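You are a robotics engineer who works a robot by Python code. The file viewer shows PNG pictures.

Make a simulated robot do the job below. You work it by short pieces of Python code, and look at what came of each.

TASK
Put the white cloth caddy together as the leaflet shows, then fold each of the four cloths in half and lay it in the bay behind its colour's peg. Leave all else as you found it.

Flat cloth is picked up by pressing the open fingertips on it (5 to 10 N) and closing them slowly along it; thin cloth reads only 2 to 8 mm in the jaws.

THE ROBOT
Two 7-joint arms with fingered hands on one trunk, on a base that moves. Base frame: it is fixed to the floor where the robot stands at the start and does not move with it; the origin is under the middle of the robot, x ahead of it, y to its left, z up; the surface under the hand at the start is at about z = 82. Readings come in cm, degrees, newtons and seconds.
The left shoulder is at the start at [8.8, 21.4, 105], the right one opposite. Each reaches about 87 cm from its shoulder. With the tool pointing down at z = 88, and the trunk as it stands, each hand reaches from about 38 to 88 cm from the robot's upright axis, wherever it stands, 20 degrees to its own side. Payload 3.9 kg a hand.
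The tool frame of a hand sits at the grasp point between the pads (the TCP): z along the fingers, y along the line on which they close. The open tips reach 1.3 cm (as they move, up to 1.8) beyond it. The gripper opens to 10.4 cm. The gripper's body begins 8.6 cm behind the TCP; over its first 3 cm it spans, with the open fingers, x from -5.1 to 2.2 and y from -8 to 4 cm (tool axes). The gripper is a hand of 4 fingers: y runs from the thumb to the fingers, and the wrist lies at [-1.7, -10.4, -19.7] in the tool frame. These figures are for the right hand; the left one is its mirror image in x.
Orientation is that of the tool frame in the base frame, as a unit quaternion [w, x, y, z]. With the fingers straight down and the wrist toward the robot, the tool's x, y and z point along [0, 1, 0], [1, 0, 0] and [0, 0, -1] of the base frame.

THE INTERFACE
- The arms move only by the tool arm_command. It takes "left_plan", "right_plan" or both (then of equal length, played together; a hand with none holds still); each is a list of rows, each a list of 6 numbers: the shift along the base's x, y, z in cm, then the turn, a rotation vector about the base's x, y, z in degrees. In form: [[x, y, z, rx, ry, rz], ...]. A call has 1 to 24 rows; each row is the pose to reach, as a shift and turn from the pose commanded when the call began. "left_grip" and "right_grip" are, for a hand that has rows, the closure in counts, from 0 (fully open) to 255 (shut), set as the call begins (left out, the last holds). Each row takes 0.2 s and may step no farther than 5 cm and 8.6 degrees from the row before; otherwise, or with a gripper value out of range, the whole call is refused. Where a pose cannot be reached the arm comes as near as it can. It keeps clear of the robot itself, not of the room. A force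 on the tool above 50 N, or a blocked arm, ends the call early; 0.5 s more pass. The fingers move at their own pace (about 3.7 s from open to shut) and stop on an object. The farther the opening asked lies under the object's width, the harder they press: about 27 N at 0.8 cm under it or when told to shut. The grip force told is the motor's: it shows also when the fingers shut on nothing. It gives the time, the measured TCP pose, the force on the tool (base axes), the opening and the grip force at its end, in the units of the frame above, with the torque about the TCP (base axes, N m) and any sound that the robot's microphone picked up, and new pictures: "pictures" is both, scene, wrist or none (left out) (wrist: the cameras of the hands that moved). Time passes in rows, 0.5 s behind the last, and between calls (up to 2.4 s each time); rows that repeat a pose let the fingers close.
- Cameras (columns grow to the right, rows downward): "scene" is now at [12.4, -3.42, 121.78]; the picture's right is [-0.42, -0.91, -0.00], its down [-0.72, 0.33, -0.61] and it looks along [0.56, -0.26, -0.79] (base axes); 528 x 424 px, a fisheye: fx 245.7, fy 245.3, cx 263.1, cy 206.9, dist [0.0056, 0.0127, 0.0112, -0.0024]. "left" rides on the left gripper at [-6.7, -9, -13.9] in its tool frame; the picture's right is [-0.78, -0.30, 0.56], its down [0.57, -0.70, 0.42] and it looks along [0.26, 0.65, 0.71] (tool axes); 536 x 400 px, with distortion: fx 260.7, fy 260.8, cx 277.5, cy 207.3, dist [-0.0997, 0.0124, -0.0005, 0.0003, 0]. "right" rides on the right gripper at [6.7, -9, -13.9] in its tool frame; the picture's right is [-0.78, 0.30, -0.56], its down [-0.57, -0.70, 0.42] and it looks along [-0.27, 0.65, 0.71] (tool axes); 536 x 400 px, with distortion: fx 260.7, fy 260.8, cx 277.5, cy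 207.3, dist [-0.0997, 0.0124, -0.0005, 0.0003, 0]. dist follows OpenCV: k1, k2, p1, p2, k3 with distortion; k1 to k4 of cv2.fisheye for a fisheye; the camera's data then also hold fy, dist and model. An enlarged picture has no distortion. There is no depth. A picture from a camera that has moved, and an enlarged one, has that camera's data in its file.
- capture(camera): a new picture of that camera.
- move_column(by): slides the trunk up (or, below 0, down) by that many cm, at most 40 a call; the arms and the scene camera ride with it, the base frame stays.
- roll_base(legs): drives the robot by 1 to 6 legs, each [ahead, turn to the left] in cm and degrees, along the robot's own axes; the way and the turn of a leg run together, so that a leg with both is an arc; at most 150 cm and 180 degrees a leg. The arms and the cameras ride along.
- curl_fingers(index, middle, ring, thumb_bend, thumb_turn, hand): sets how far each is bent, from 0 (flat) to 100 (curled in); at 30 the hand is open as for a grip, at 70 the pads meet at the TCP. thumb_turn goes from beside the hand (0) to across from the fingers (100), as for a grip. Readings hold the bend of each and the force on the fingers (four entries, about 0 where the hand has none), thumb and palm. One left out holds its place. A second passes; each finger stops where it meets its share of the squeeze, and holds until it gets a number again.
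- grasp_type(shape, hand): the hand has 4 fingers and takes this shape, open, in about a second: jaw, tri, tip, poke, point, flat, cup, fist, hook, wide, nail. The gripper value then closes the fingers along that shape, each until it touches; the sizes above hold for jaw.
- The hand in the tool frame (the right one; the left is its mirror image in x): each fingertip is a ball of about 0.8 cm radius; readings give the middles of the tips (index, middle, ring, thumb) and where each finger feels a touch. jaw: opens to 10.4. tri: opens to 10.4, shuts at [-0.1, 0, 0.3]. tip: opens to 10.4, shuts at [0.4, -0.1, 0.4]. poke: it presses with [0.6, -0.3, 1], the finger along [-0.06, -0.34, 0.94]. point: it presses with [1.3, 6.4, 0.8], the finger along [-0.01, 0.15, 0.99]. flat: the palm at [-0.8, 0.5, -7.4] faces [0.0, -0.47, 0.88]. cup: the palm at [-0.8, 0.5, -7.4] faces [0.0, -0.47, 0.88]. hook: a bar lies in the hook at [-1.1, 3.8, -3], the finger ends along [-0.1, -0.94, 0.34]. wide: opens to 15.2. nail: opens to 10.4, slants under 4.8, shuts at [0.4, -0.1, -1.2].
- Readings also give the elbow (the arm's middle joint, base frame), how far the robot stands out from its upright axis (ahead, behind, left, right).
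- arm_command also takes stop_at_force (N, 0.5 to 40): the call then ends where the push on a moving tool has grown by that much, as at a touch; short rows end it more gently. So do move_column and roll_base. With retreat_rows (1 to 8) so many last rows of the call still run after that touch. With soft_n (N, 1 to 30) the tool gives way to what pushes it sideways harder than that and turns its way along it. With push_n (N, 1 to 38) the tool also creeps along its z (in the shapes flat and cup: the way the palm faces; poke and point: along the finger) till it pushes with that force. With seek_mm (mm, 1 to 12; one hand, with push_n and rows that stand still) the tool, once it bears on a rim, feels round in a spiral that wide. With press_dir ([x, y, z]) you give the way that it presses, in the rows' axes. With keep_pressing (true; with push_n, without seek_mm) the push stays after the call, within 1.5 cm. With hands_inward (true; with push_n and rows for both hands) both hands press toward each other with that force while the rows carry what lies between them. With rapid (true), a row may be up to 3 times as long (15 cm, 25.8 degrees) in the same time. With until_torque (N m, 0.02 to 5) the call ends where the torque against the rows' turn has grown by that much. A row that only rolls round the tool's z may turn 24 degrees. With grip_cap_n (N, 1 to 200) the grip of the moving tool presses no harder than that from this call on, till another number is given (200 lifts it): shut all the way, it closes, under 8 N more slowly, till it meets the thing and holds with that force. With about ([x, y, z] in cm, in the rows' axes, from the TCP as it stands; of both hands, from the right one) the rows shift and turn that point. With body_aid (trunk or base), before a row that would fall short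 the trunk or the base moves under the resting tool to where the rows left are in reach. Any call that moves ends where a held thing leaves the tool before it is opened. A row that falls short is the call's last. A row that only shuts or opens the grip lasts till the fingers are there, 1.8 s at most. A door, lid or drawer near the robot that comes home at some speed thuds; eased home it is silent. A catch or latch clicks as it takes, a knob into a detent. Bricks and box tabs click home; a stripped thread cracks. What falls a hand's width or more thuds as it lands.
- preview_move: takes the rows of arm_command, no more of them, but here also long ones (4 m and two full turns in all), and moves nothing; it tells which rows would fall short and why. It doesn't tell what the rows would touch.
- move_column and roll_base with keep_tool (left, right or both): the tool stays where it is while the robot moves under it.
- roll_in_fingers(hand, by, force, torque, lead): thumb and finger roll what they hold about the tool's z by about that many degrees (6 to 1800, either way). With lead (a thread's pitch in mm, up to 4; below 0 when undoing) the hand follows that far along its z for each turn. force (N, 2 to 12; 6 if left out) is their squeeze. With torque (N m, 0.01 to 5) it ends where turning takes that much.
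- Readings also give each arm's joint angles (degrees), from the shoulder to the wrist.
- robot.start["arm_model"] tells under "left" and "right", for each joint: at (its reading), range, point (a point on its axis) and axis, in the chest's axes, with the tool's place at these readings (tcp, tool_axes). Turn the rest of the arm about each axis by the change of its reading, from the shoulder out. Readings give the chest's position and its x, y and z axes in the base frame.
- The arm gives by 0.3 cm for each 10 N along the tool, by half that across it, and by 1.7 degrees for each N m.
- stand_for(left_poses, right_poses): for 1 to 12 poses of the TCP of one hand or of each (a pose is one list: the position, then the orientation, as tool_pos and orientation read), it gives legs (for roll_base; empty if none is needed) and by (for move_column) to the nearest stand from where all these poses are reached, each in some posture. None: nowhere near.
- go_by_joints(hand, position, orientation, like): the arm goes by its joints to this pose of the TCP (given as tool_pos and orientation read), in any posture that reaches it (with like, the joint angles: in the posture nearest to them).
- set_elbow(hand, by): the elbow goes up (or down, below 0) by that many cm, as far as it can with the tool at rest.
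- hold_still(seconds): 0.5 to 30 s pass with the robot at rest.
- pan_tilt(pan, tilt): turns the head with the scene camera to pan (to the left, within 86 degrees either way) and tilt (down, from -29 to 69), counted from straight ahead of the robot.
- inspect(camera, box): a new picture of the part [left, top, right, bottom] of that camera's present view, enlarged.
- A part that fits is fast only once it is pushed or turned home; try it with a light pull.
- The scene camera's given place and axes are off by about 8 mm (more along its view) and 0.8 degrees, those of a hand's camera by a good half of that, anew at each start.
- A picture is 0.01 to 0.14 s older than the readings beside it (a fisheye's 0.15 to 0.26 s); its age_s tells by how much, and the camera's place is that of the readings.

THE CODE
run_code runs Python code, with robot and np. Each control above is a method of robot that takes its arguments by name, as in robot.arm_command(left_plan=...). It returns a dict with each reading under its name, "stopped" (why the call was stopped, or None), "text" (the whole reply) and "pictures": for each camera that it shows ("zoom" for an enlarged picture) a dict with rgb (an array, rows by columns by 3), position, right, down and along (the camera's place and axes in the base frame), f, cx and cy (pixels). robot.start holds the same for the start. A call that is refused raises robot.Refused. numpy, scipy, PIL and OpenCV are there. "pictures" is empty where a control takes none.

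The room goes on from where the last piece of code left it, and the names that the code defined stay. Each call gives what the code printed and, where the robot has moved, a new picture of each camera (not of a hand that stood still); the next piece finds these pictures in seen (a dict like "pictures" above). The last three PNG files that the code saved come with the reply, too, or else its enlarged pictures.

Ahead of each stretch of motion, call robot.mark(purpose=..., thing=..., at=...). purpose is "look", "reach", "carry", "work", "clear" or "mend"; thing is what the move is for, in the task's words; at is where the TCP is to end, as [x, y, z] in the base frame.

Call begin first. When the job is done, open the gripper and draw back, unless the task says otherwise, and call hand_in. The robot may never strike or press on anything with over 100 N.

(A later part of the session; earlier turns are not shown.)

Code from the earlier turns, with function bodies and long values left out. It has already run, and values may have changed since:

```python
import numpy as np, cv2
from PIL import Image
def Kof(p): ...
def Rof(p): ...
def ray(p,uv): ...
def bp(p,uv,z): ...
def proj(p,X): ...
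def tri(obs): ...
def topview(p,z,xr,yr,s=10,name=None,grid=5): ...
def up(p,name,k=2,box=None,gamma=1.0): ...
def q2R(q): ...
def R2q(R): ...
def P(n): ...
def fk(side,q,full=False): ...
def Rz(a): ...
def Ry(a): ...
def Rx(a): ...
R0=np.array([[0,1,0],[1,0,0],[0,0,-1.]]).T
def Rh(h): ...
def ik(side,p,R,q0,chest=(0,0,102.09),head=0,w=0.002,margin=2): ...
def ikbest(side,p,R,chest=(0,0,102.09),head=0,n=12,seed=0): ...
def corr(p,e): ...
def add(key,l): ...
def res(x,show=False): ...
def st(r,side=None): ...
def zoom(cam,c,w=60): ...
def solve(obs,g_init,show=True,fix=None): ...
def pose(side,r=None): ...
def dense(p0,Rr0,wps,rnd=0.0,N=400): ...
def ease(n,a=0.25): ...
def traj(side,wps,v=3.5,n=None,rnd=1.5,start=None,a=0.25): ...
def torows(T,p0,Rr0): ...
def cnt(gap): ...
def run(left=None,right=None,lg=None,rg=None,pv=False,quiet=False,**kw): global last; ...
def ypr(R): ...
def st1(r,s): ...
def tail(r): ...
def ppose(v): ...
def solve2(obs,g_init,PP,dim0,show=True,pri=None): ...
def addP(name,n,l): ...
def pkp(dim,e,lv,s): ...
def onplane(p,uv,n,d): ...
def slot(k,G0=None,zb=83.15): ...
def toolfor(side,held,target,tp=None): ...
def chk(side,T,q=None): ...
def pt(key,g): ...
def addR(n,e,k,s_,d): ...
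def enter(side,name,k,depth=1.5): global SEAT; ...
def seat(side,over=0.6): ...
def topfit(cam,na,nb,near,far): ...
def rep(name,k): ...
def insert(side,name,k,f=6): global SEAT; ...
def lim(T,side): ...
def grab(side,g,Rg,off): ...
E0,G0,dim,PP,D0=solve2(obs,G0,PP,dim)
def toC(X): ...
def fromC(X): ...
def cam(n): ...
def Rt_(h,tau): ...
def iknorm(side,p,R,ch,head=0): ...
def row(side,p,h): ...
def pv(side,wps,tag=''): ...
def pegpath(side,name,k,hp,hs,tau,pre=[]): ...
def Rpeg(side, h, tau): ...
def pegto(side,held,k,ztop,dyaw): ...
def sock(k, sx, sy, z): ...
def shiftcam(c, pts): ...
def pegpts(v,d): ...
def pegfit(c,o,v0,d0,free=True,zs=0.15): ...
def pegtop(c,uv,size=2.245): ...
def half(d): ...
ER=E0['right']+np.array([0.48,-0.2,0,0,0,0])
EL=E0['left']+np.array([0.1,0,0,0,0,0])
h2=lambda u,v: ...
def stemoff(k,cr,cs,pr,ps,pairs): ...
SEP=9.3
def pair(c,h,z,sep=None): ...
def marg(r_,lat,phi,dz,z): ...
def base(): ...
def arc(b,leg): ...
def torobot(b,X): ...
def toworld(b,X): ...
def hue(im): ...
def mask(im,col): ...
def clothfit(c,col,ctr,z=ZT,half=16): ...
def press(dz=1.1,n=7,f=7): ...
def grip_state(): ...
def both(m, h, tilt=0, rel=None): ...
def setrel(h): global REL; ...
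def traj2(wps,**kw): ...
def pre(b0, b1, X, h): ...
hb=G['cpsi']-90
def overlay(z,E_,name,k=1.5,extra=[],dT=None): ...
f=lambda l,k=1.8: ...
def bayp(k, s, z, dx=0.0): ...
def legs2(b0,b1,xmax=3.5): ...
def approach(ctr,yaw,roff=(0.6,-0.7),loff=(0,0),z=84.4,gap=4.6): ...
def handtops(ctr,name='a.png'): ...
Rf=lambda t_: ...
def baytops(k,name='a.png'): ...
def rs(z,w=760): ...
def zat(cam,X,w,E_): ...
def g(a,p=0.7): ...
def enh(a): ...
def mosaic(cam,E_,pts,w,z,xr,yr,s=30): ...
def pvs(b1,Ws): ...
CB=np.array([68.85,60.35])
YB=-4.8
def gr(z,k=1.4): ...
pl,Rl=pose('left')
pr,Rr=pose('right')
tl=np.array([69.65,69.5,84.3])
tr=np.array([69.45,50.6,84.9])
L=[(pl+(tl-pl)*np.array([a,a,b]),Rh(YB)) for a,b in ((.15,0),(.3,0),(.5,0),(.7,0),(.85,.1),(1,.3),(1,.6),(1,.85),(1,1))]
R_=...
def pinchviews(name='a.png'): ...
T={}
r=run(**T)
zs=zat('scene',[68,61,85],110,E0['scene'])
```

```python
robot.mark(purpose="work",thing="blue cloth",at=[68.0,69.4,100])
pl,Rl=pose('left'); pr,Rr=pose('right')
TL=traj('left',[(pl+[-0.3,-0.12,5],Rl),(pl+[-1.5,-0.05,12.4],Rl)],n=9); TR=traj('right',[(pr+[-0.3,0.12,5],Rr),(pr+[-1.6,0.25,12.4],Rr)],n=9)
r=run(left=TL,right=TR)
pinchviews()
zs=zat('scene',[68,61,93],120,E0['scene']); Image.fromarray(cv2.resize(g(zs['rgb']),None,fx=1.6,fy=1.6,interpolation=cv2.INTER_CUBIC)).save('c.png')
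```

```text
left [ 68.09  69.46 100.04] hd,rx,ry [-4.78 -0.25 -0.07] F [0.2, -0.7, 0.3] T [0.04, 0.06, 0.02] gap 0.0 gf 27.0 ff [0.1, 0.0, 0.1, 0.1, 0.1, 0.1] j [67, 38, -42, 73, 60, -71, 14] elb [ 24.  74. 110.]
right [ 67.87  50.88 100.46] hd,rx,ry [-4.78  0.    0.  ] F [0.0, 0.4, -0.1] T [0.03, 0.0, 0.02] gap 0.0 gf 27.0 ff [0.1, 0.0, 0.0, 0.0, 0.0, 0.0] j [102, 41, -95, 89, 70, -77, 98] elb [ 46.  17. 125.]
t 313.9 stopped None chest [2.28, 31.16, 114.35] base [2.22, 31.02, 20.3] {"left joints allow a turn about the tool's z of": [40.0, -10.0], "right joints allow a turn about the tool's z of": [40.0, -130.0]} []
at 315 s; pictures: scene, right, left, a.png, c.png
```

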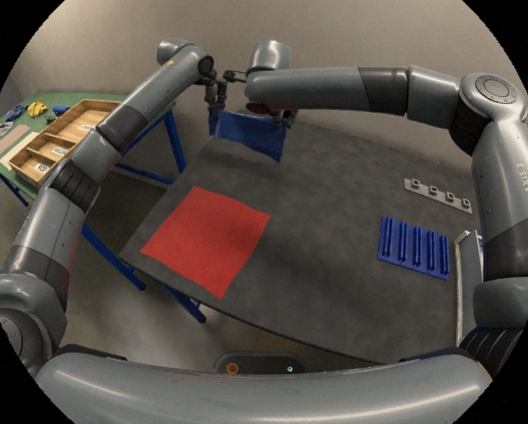

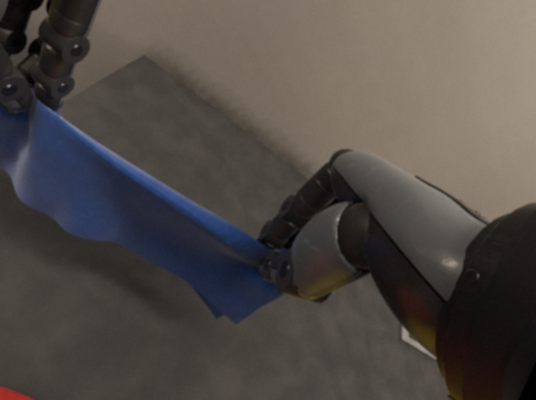

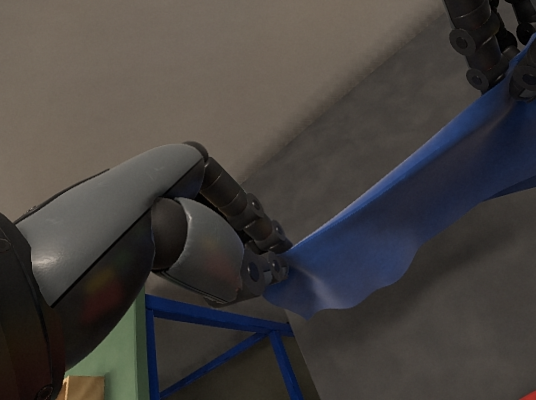

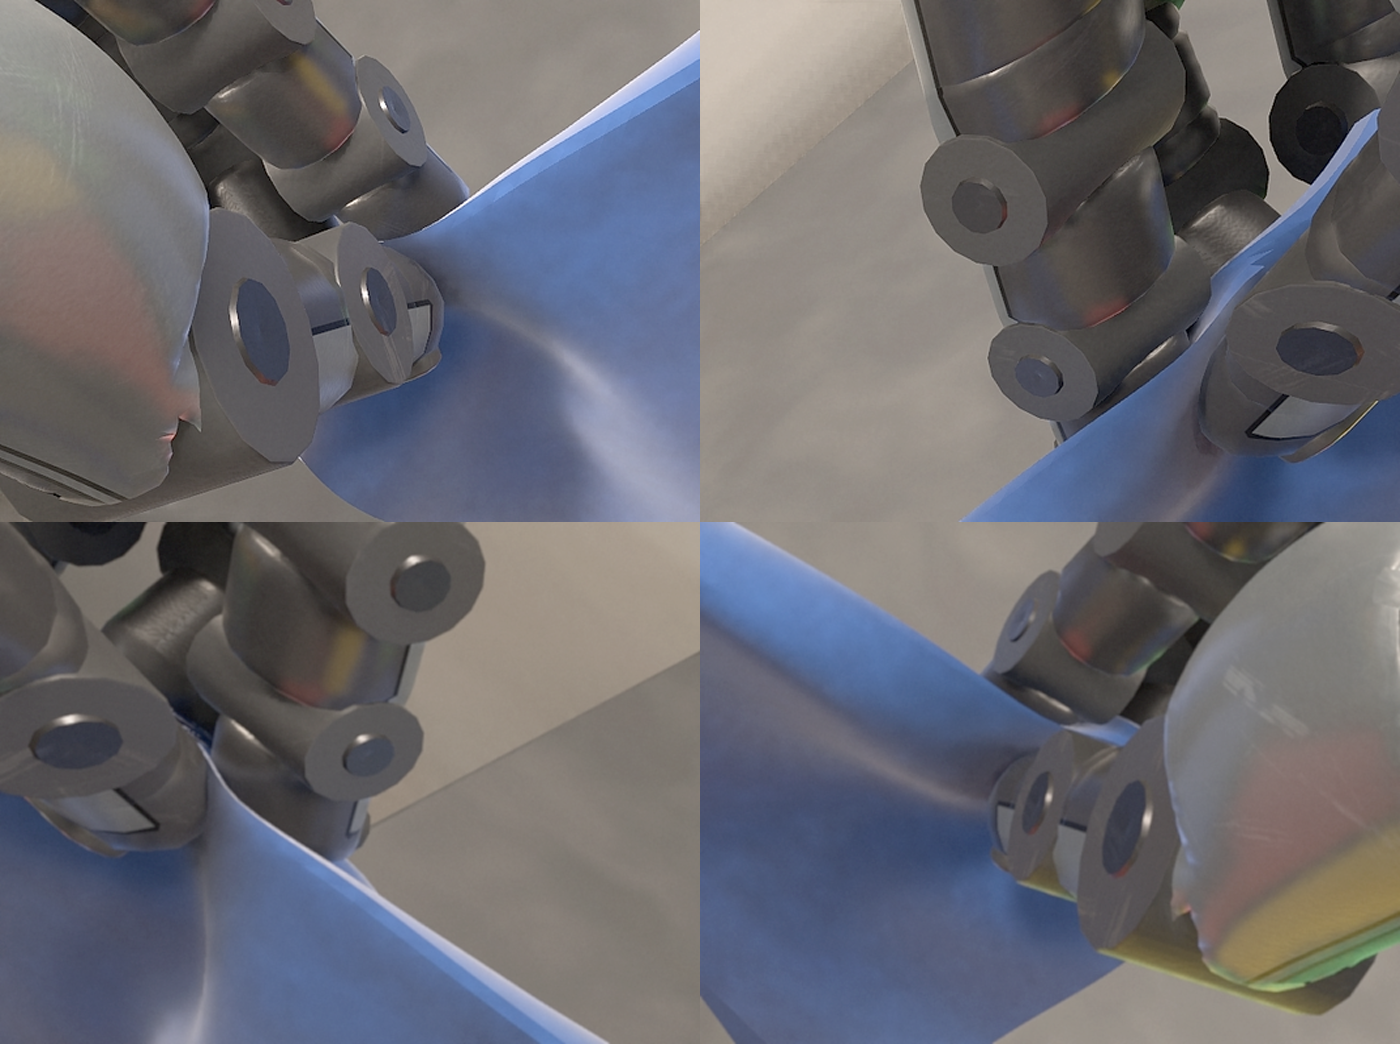

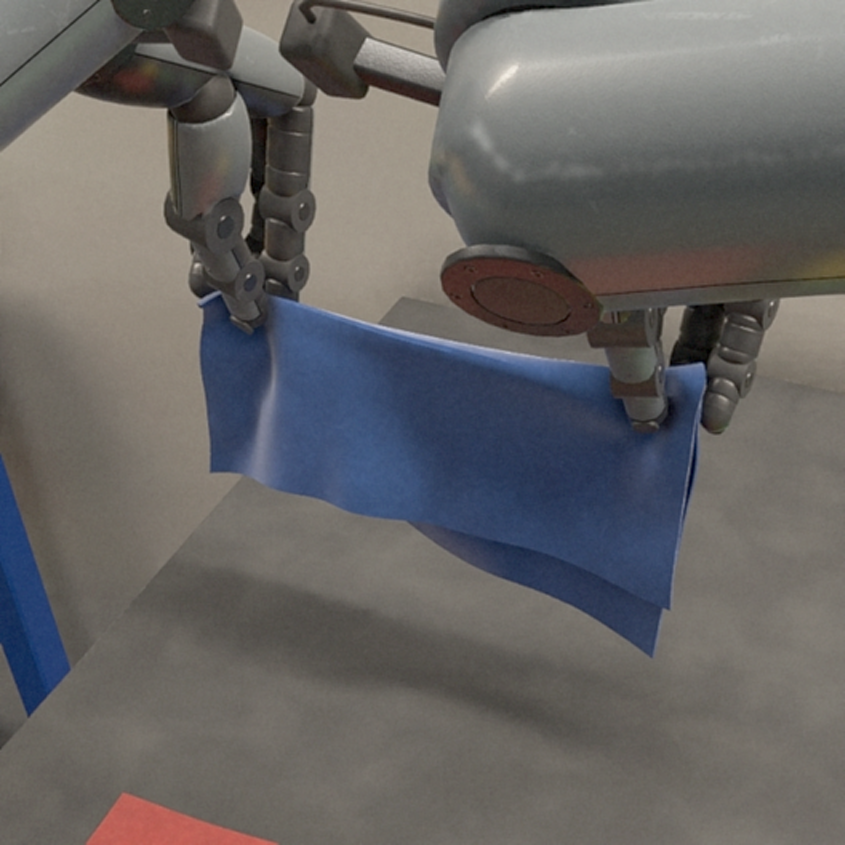

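```python
cR=corr(robot.capture(camera='right')['pictures']['right'],ER); cL=corr(robot.capture(camera='left')['pictures']['left'],EL)
print('R near',tri([(zs,(670/1.6,608/1.6)),(cR,(236,323))]))
print('R far',tri([(zs,(654/1.6,657/1.6)),(cR,(217,318))]))
print('L near',tri([(zs,(211/1.6,471/1.6)),(cL,(306,320))]))
for n_,uv in (('Rtop',(703,364)),('Ltop',(201,302)),('Rn',(670,608)),('Rf',(654,657)),('Ln',(211,471))):
    print(n_,onplane(zs,(uv[0]/1.6,uv[1]/1.6),np.array([1,0,0.]),68.0))
zsl=zat('scene',[68,71,95],50,E0['scene']); zsr=zat('scene',[68,49,95],55,E0['scene'])
Image.fromarray(np.hstack([gr(zsl),gr(zsr)])).save('a.png')
zl=zat('left',[68,69,93],200,EL); zr=zat('right',[68,52,93],200,ER)
Image.fromarray(np.hstack([gr(zl),gr(zr)])).save('b.png')
```

```text
R near (array([65.18, 48.44, 91.38]), [0.45, 0.45])
R far (array([65.79, 49.12, 87.78]), [0.44, 0.44])
L near (array([66.57, 72.65, 91.15]), [0.2, 0.2])
Rtop [[ 68.    49.1  101.15]]
Ltop [[68.   72.19 99.07]]
Rn [[68.   49.53 88.57]]
Rf [[68.   50.1  85.37]]
Ln [[68.   73.42 90.  ]]
at 315 s; pictures: a.png, b.png
```

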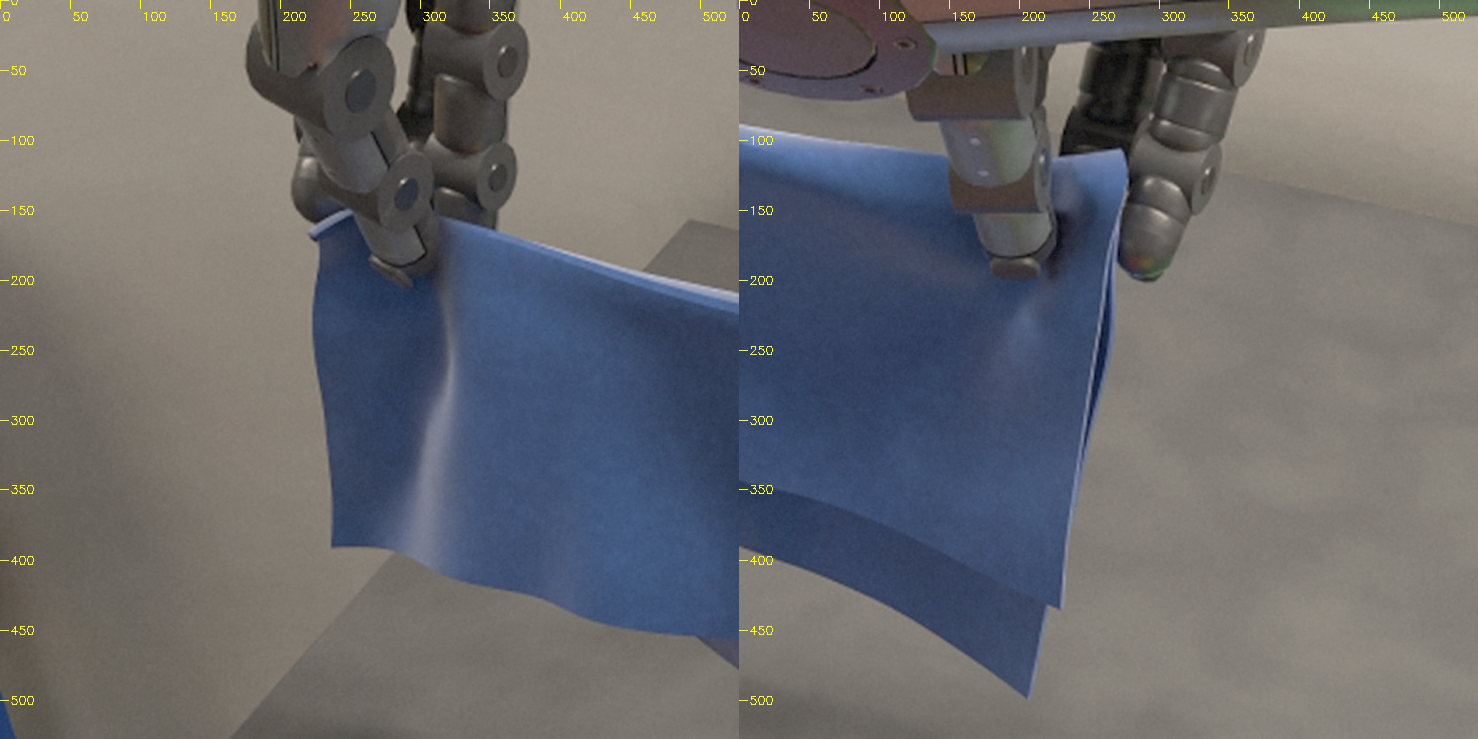

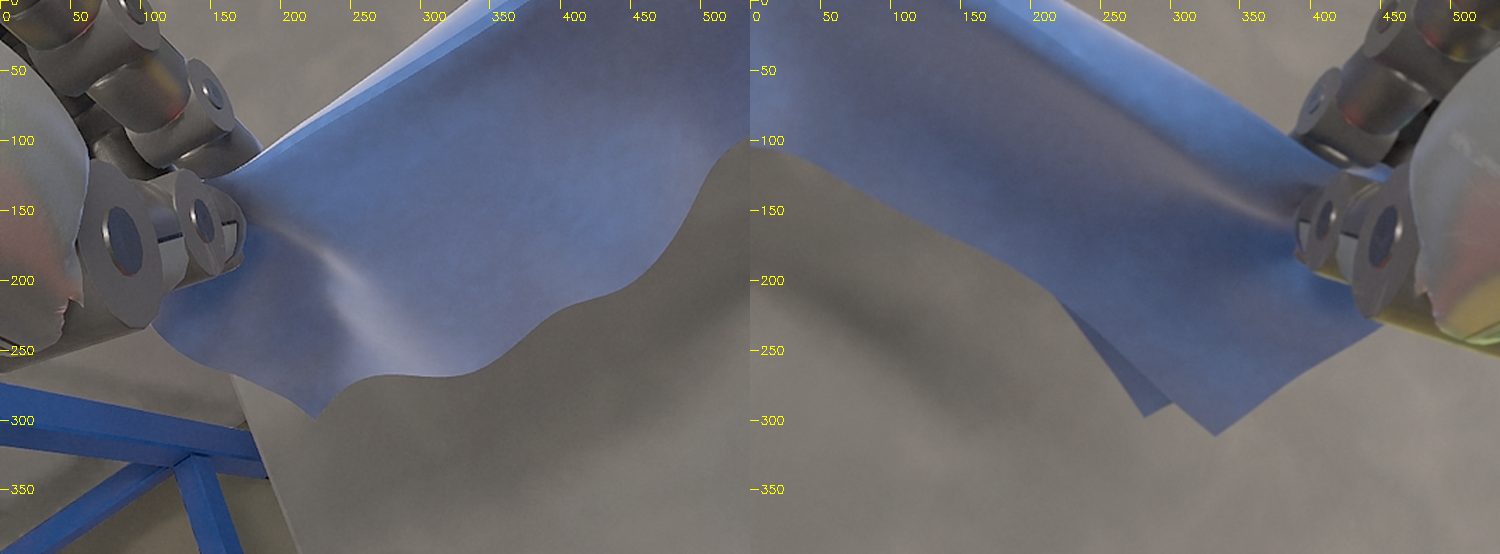

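```python
setrel(YB); DX=-0.1
b0=base(); LEG=[0,-73.5]; b1=arc(b0,LEG); print(b1)
W_=[pre(b0,b1,bayp(0,s,z,DX),hb)+(t,) for s,z,t in [(3.5,106.4,0),(1,97,0),(7,91.5,6),(12,86.2,18),(8,101,0)]]
B=[both(*w) for w in W_]
r=run(left=[b[0] for b in B],right=[b[1] for b in B],pv=True)
print(W_[0])
if 'every row is in reach' in r['text']:
    robot.mark(purpose="carry",thing="blue cloth",at=[float(v) for v in bayp(0,3.5,106.4,DX+SEP)])
    TL,TR=traj2([W_[0]],n=10); r=run(left=TL,right=TR)
    if not r['stopped']:
        last=robot.roll_base(legs=[LEG]); print(last['stopped'],base(),last['left_tool_pos'],last['right_tool_pos'],last['left_contact_force'],last['right_contact_force'])
        c=corr(robot.capture(camera='scene')['pictures']['scene'],E0['scene']); q=proj(c,np.array([bayp(0,5,93)]))[0]
        overlay(zoom('scene',q,200),E0['scene'],'a.png',1.8)
```

```text
[-0.67  9.27 -0.21] [ 0.67 -9.27  0.21]
[  2.22  31.02 -53.2 ]
every row is in reach
left fingertips at the last pose, as now bent (base frame): [[63.4, 67.3, 100.2], [64.3, 68.9, 100.4], [64.0, 70.9, 100.7], [62.4, 68.6, 100.5]]
right fingertips at the last pose, as now bent (base frame): [[59.4, 50.5, 100.7], [59.3, 48.7, 100.9], [57.9, 47.1, 101.1], [58.1, 50.0, 101.1]]
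(array([ 56.49,  60.46, 106.4 ]), np.float64(-17.757839046909535), 0)
left [ 58.66  69.45 106.14] hd,rx,ry [-17.82   0.32  -0.05] F [-0.8, -3.4, 0.0] T [0.0, 0.03, 0.02] gap 0.0 gf 27.1 ff [0.0, 0.1, 0.0, 0.1, 0.0, 0.0] j [61, 53, -32, 95, 74, -80, 7] elb [ 18.  79. 111.]
right [ 54.23  51.52 106.61] hd,rx,ry [-17.82  -0.04   0.25] F [0.8, 3.5, -0.1] T [-0.01, 0.0, 0.01] gap 0.0 gf 26.7 ff [0.1, 0.0, 0.1, 0.0, 0.1, 0.0] j [111, 41, -88, 106, 82, -98, 123] elb [ 44.  18. 129.]
t 317.0 stopped None chest [2.28, 31.22, 114.3] base [2.22, 31.02, 20.3] {"left joints allow a turn about the tool's z of": [80.0, -10.0], "right joints allow a turn about the tool's z of": [50.0, -200.0]} []
None [  2.56  31.39 -53.8 ] [54.65, -12.47, 106.1] [36.18, -13.17, 106.64] [-4.7, -0.4, 0.5] [3.8, 0.1, -0.1]
at 321 s; pictures: scene, right, left, a.png
```

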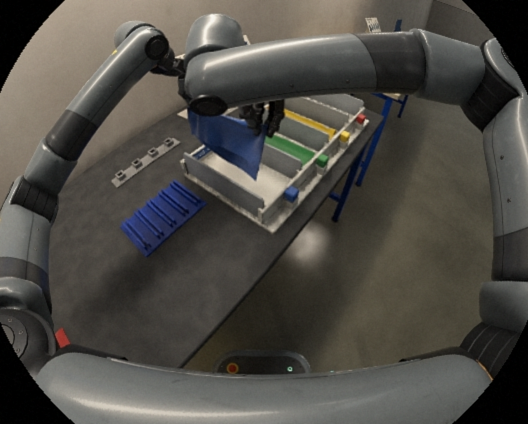

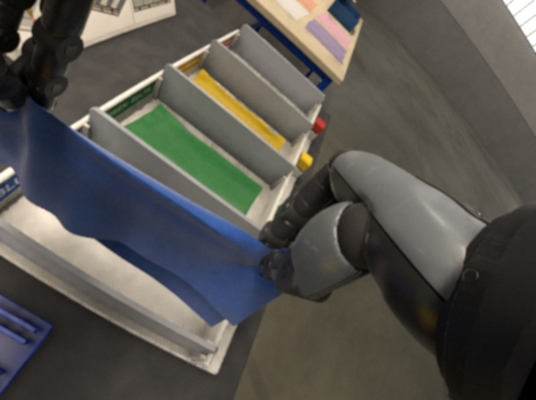

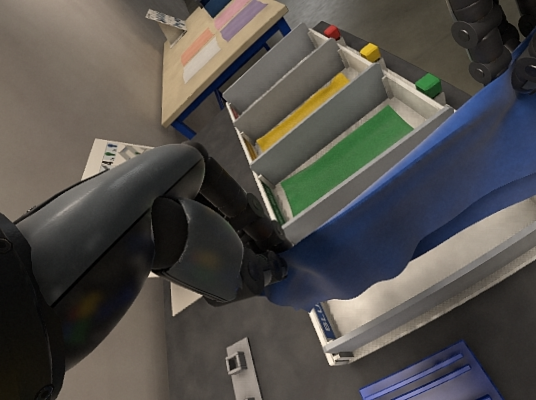

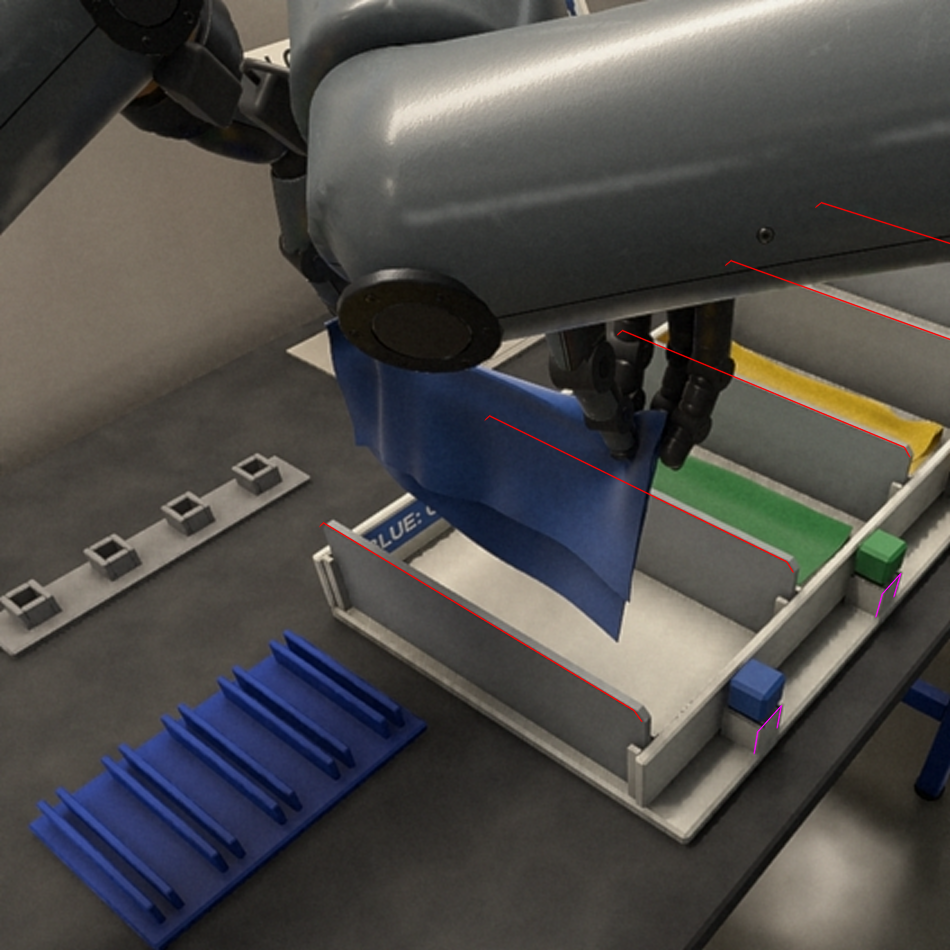

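```python
zs=zat('scene',[45,-12,99],130,E0['scene']); zr=zat('right',[42,-12,97],260,ER); zl=zat('left',[50,-12,97],290,EL)
Image.fromarray(gr(zs,1.8)).save('a.png'); Image.fromarray(np.hstack([gr(zl,1.5),gr(zr,1.5)])).save('b.png')
```

```text
at 321 s; pictures: a.png, b.png
```

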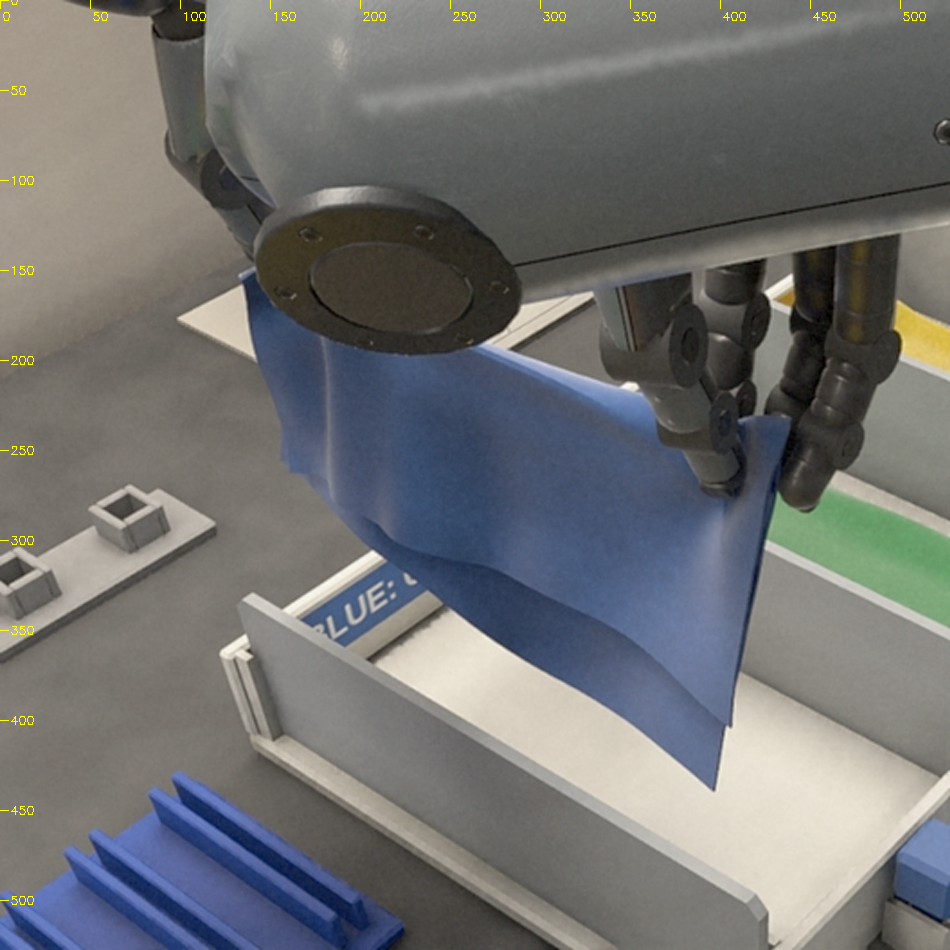

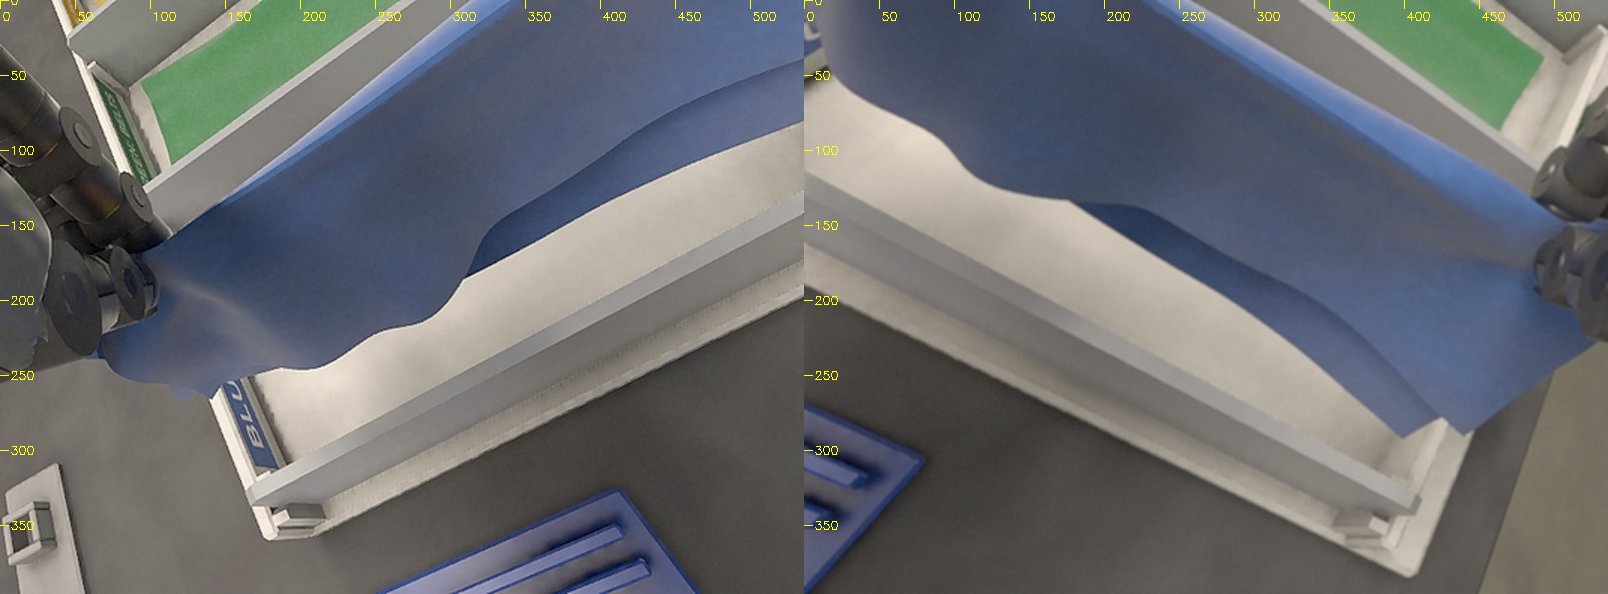

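```python
def curve3(pa,ua,pb,ub):
    ub=np.array(ub,float); ub=np.concatenate([np.linspace(ub[i],ub[i+1],15) for i in range(len(ub)-1)])
    for u in ua:
        res=[tri([(pa,tuple(u)),(pb,tuple(v))]) for v in ub]
        i=int(np.argmin([r_[1][0] for r_ in res])); print('  ',res[i][0].round(1),res[i][1][0])
farS=np.array([(716,790),(660,745),(600,702),(540,668),(480,630),(420,585),(370,547),(330,510),(305,476),(290,472)])/1.8
nearS=np.array([(732,726),(680,678),(620,628),(560,602),(500,571),(440,558),(395,542),(365,519),(282,460)])/1.8
farR=(np.array([(1403,438),(1340,380),(1280,330),(1220,290),(1150,250),(1070,202)])-[804,0])/1.5
nearR=(np.array([(1465,435),(1400,375),(1340,315),(1280,282),(1220,250),(1160,215),(1110,203),(1030,195),(975,177),(930,135),(850,90)])-[804,0])/1.5
print('far'); curve3(zr,farR,zs,farS); print('near'); curve3(zr,nearR,zs,nearS)
print('L near corner',tri([(zs,(282/1.8,460/1.8)),(zl,(175/1.5,402/1.5))]),'L far corner',tri([(zs,(290/1.8,472/1.8)),(zl,(211/1.5,398/1.5))]))
nearL=np.array([(270,368),(320,367),(380,332),(430,318),(465,275),(490,228),(560,186),(640,130)])/1.5
print('nearL'); curve3(zl,nearL,zs,np.array([(620,628),(560,602),(500,571),(440,558),(395,542),(365,519),(330,505),(305,476)])/1.8)
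print(pose('left')[0],pose('right')[0],bayp(0,0,0))
```

```text
far
   [ 34.3 -10.1  94.2] 0.26
   [ 36.8 -11.7  92.1] 0.0
   [ 39.7 -12.3  91.9] 0.01
   [ 42.4 -12.6  92. ] 0.02
   [ 45.3 -12.7  91.9] 0.01
   [ 48.4 -12.8  92. ] 0.02
near
   [ 33.5 -10.2  97.8] 0.31
   [ 35.7 -11.8  95.6] 0.0
   [ 38.6 -12.7  95.6] 0.01
   [ 41.1 -12.3  96.8] 0.01
   [ 43.2 -12.4  96.4] 0.03
   [ 45.4 -12.5  96.4] 0.02
   [ 46.6 -12.   96.9] 0.01
   [ 48.3 -11.   97.2] 0.0
   [ 49.6 -10.7  97.2] 0.01
   [ 51.5 -11.5  96.2] 0.01
   [ 53.5 -11.4  96.7] 0.01
L near corner (array([ 59.17, -12.27,  96.37]), [0.13, 0.13]) L far corner (array([ 57.4 , -11.36,  97.04]), [0.08, 0.08])
nearL
   [ 54.9 -11.2  96.6] 0.01
   [52.9 -9.8 98.3] 0.0
   [50.5 -9.7 98.6] 0.01
   [49.  -9.2 98.9] 0.01
   [47.4 -9.9 98.4] 0.0
   [ 45.9 -10.9  98. ] 0.02
   [ 43.6 -10.6  98.5] 0.01
   [ 40.9 -10.8  98.4] 0.01
[ 54.65 -12.47 106.1 ] [ 36.18 -13.17 106.64] [46.03 -9.16  0.  ]
at 321 s; pictures: none, as the robot has not moved
```

```python
REL=[(np.array([-0.6,9.1,-0.25]),R0),(np.array([0.6,-9.1,0.25]),R0)]
DX=-0.35
robot.mark(purpose="carry",thing="blue cloth",at=[float(v) for v in bayp(0,10.8,85.8,DX+SEP)])
TL,TR=traj2([(bayp(0,4.4,102,DX),hb,0),(bayp(0,3.2,98.5,DX),hb,0),(bayp(0,2.6,96.2,DX),hb,0)],n=10)
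r=run(left=TL,right=TR)
def layviews(k,z=88):
    X=bayp(k,4,z)
    zs=zat('scene',X,120,E0['scene']); zr=zat('right',X+[-3,0,0],280,ER); zl=zat('left',X+[4,0,0],300,EL)
    Image.fromarray(gr(zs,1.6)).save('a.png'); Image.fromarray(np.hstack([gr(zl,1.5),gr(zr,1.5)])).save('b.png'); return zs,zl,zr
zs,zl,zr=layviews(0)
```

```text
left [ 54.7  -11.28  95.97] hd,rx,ry [-91.26   0.11  -0.12] F [-1.7, -0.4, 0.3] T [0.07, 0.01, 0.02] gap 0.0 gf 26.9 ff [0.1, 0.1, 0.0, 0.1, 0.0, 0.0] j [48, 53, -34, 100, 68, -71, 7] elb [ 52.  33. 106.]
right [ 36.55 -12.18  96.45] hd,rx,ry [-91.49  -0.22   0.35] F [1.8, 0.0, 0.0] T [0.02, 0.0, 0.02] gap 0.0 gf 27.2 ff [0.0, 0.1, 0.0, 0.0, 0.1, 0.1] j [104, 36, -94, 108, 74, -93, 131] elb [  3. -14. 125.]
t 323.9 stopped None chest [2.3, 31.17, 114.35] base [2.56, 31.39, -53.7] {"left joints allow a turn about the tool's z of": [90.0, -10.0], "right joints allow a turn about the tool's z of": [50.0, -260.0]} []
at 324 s; pictures: scene, right, left, a.png, b.png
```

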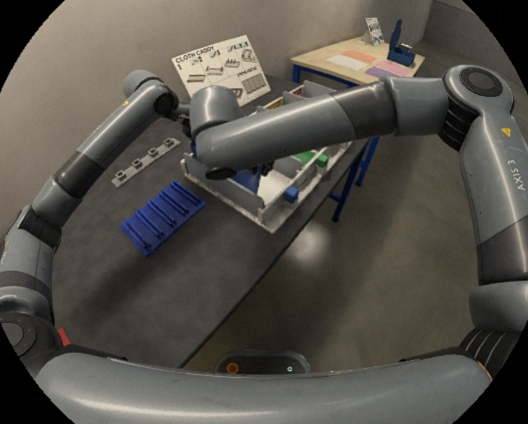

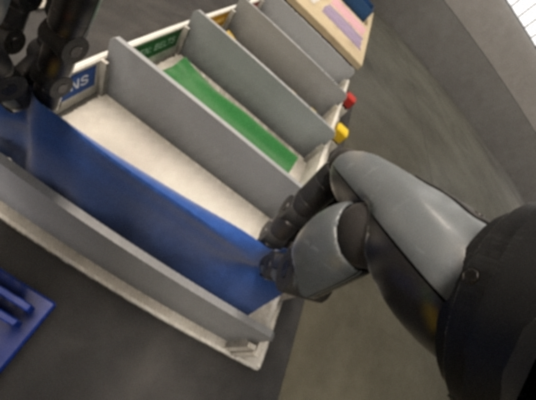

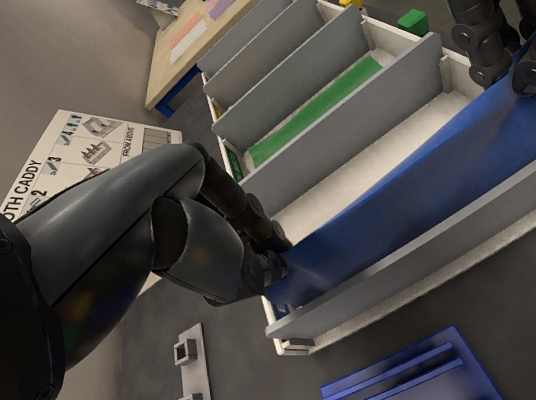

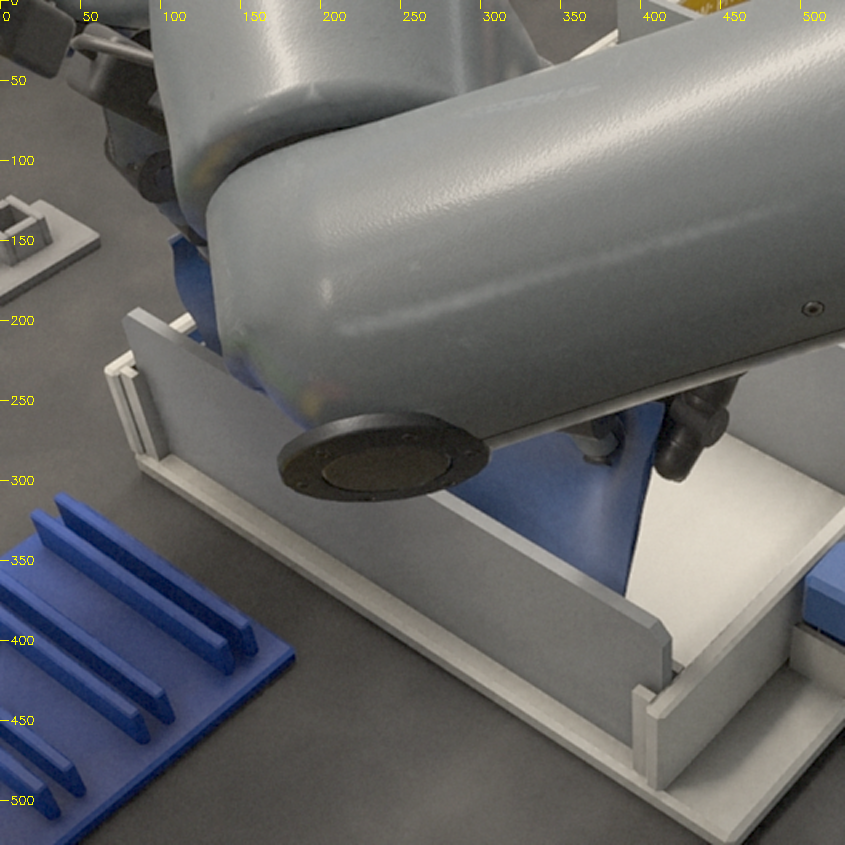

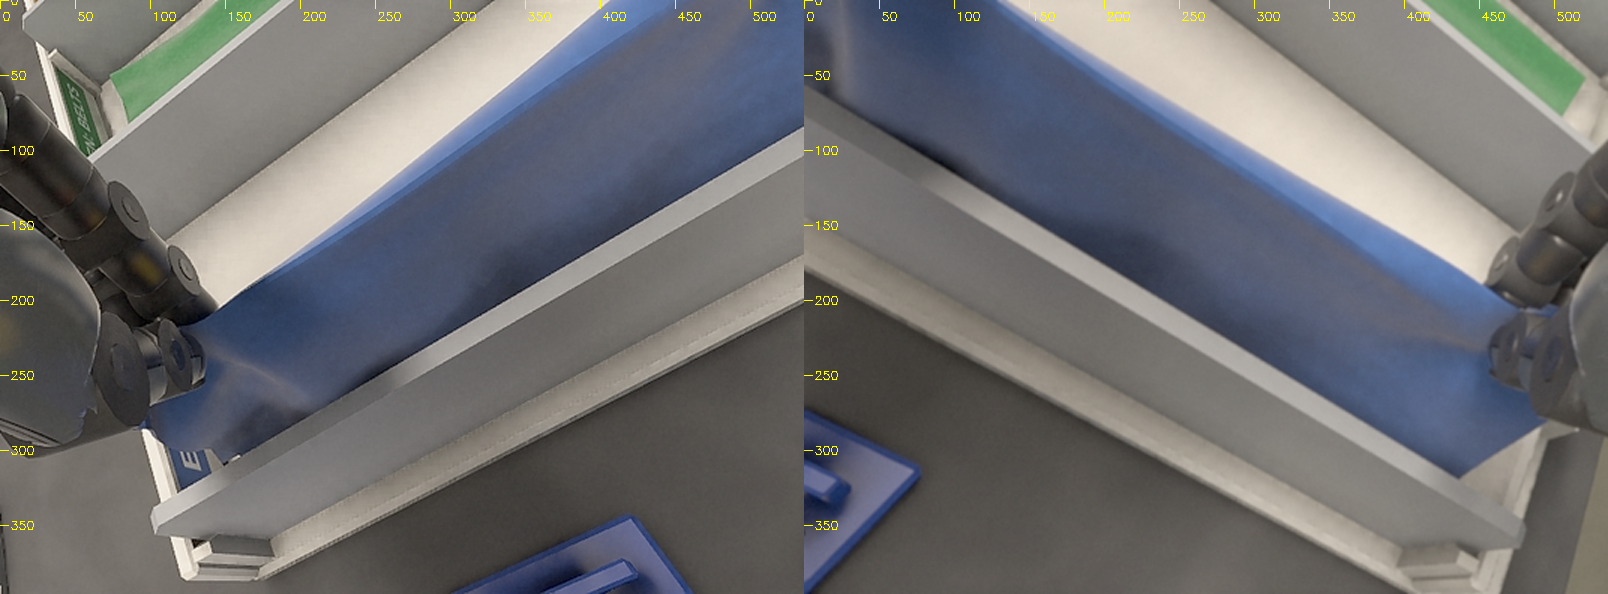

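```python
W=[(2.7,95.7,0),(3.7,95.0,0),(4.2,93.6,0),(4.6,92.5,0),(5.7,91.4,1),(7.2,89.9,4),(9.1,88.0,8),(10.8,86.3,12)]
TL,TR=traj2([(bayp(0,s,z,DX),hb,t) for s,z,t in W],n=20,rnd=0.4,a=0.12)
r=run(left=TL,right=TR)
zs,zl,zr=layviews(0,84); baytops(0,'c.png')
```

```text
left [ 54.46 -19.76  85.93] hd,rx,ry [-91.26 -11.82   0.36] F [-1.5, 0.5, 0.5] T [0.01, 0.0, 0.02] gap 0.0 gf 27.1 ff [0.1, 0.1, 0.0, 0.1, 0.1, 0.1] j [45, 39, -40, 84, 57, -48, 1] elb [ 49.  29. 100.]
right [ 36.22 -20.28  86.65] hd,rx,ry [-90.72 -12.06  -0.15] F [1.5, 0.1, 0.1] T [0.01, 0.01, 0.02] gap 0.0 gf 26.9 ff [0.0, 0.0, 0.1, 0.0, 0.0, 0.1] j [96, 31, -109, 99, 55, -86, 135] elb [  4. -14. 120.]
t 329.3 stopped None chest [2.29, 31.17, 114.27] base [2.56, 31.39, -53.7] {"left joints allow a turn about the tool's z of": [60.0, -10.0], "right joints allow a turn about the tool's z of": [50.0, -110.0]} []
at 329 s; pictures: scene, right, left, a.png, b.png, c.png
```

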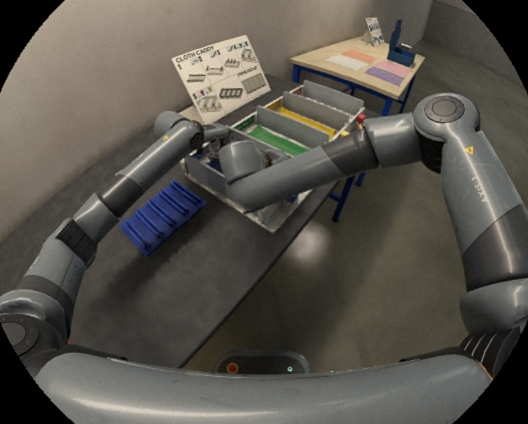

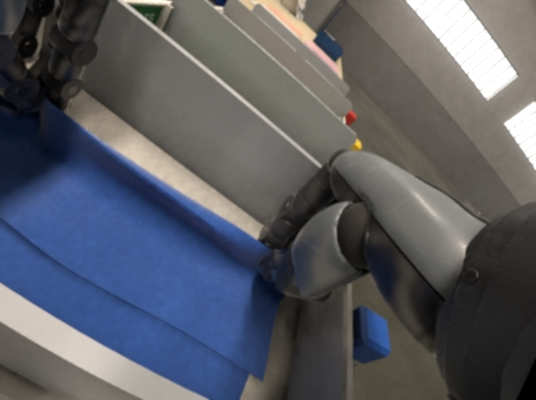

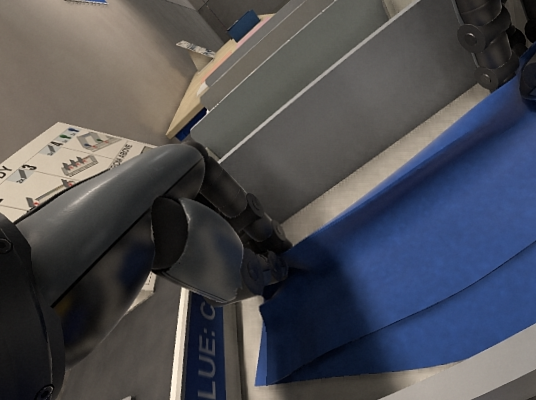

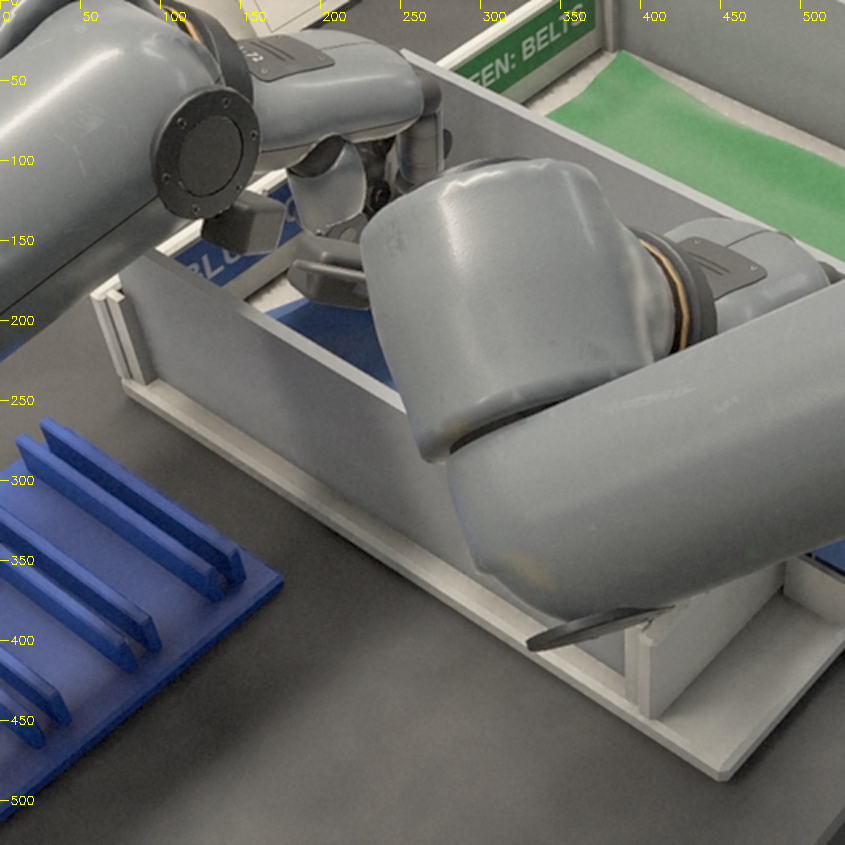

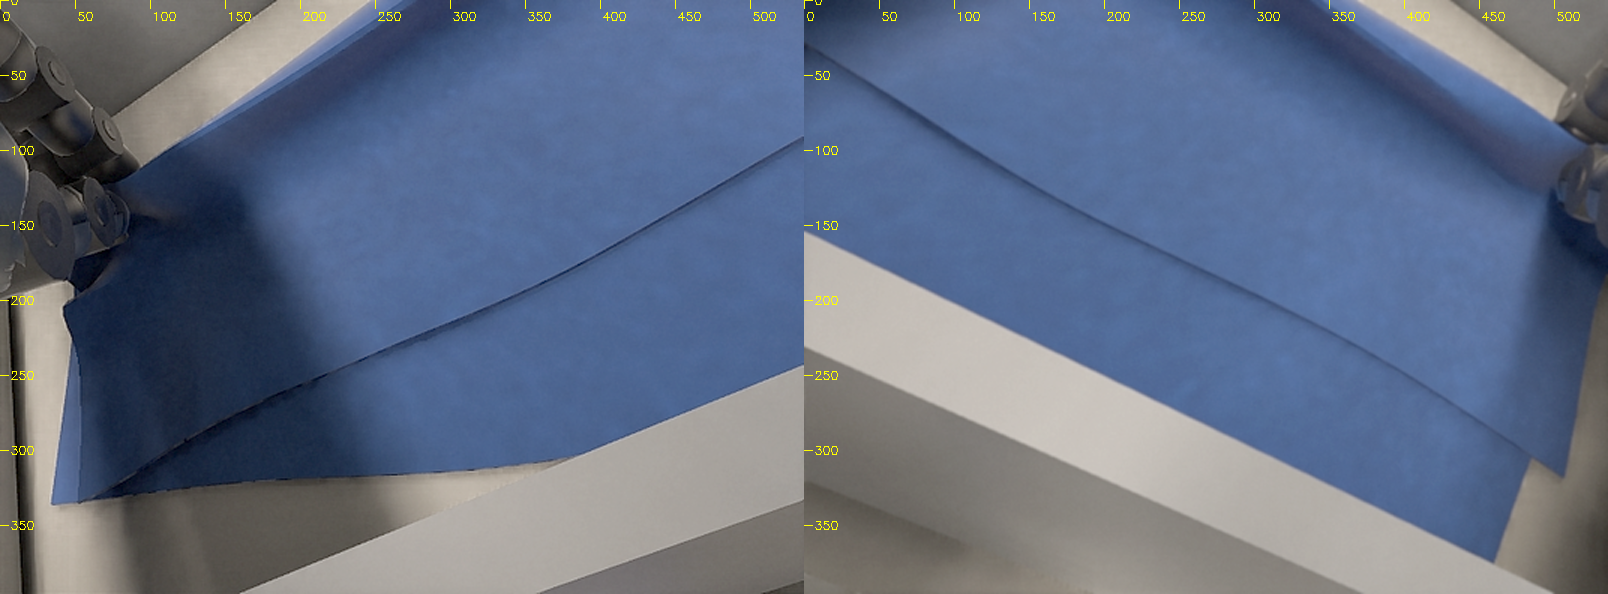

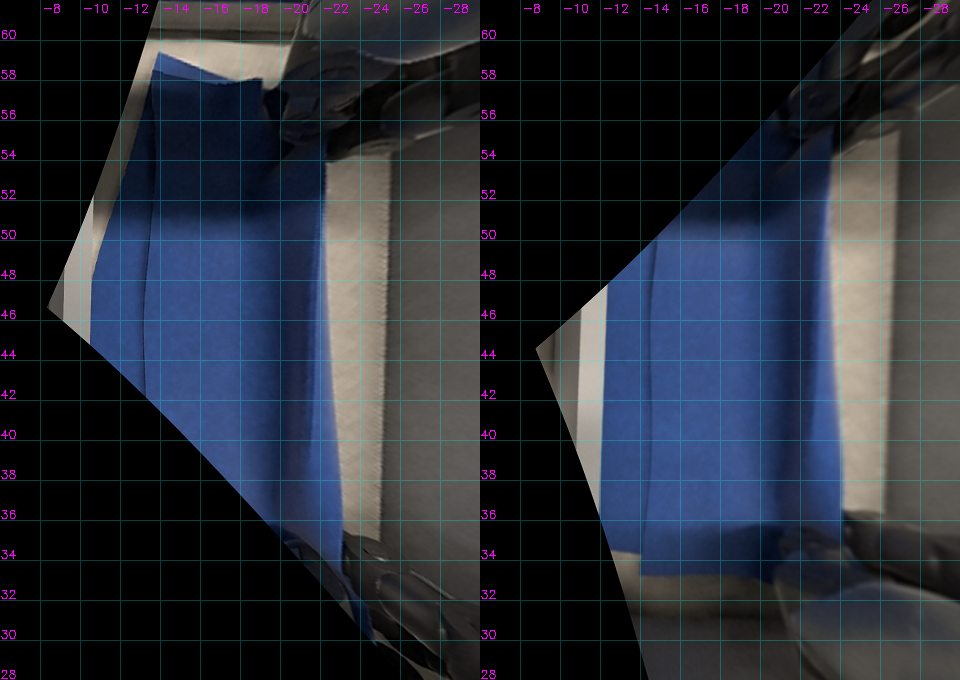

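```python
robot.mark(purpose="mend",thing="blue cloth",at=[float(v) for v in bayp(0,9.5,86.1,DX+SEP)])
W=[(9.2,88.0,8),(6.6,90.6,3),(4.2,92.6,0),(2.6,93.2,0),(2.1,93.0,0)]
TL,TR=traj2([(bayp(0,s,z,DX),hb,t) for s,z,t in W],n=14,rnd=0.5,a=0.15)
r=run(left=TL,right=TR,quiet=True); print(r['stopped'],r['left_contact_force'],r['right_contact_force'])
if not r['stopped']:
    W=[(2.2,92.6,0),(3.2,91.7,0),(5.0,90.1,1),(7.3,88.0,4),(9.5,86.0,8)]
    TL,TR=traj2([(bayp(0,s,z,DX),hb,t) for s,z,t in W],n=14,rnd=0.4,a=0.12)
    r=run(left=TL,right=TR)
zs,zl,zr=layviews(0,84); baytops(0,'a.png')
```

```text
None [-1.9, -0.4, 0.3] [2.0, 0.3, -0.1]
left [ 54.62 -18.31  85.7 ] hd,rx,ry [-91.48  -7.45   0.33] F [-2.3, -0.2, 0.4] T [0.06, 0.0, 0.01] gap 0.0 gf 26.8 ff [0.0, 0.0, 0.0, 0.0, 0.0, 0.1] j [46, 41, -41, 84, 59, -52, 1] elb [ 49.  29. 101.]
right [ 36.34 -19.03  86.36] hd,rx,ry [-91.06  -8.26  -0.15] F [2.3, 0.1, 0.3] T [0.02, 0.0, 0.02] gap 0.0 gf 27.4 ff [0.1, 0.0, 0.1, 0.0, 0.1, 0.0] j [96, 32, -107, 100, 57, -85, 134] elb [  4. -14. 120.]
t 335.6 stopped None chest [2.26, 31.13, 114.29] base [2.56, 31.39, -53.7] {"left joints allow a turn about the tool's z of": [60.0, -10.0], "right joints allow a turn about the tool's z of": [50.0, -110.0]} []
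at 336 s; pictures: scene, right, left, b.png, a.png
```

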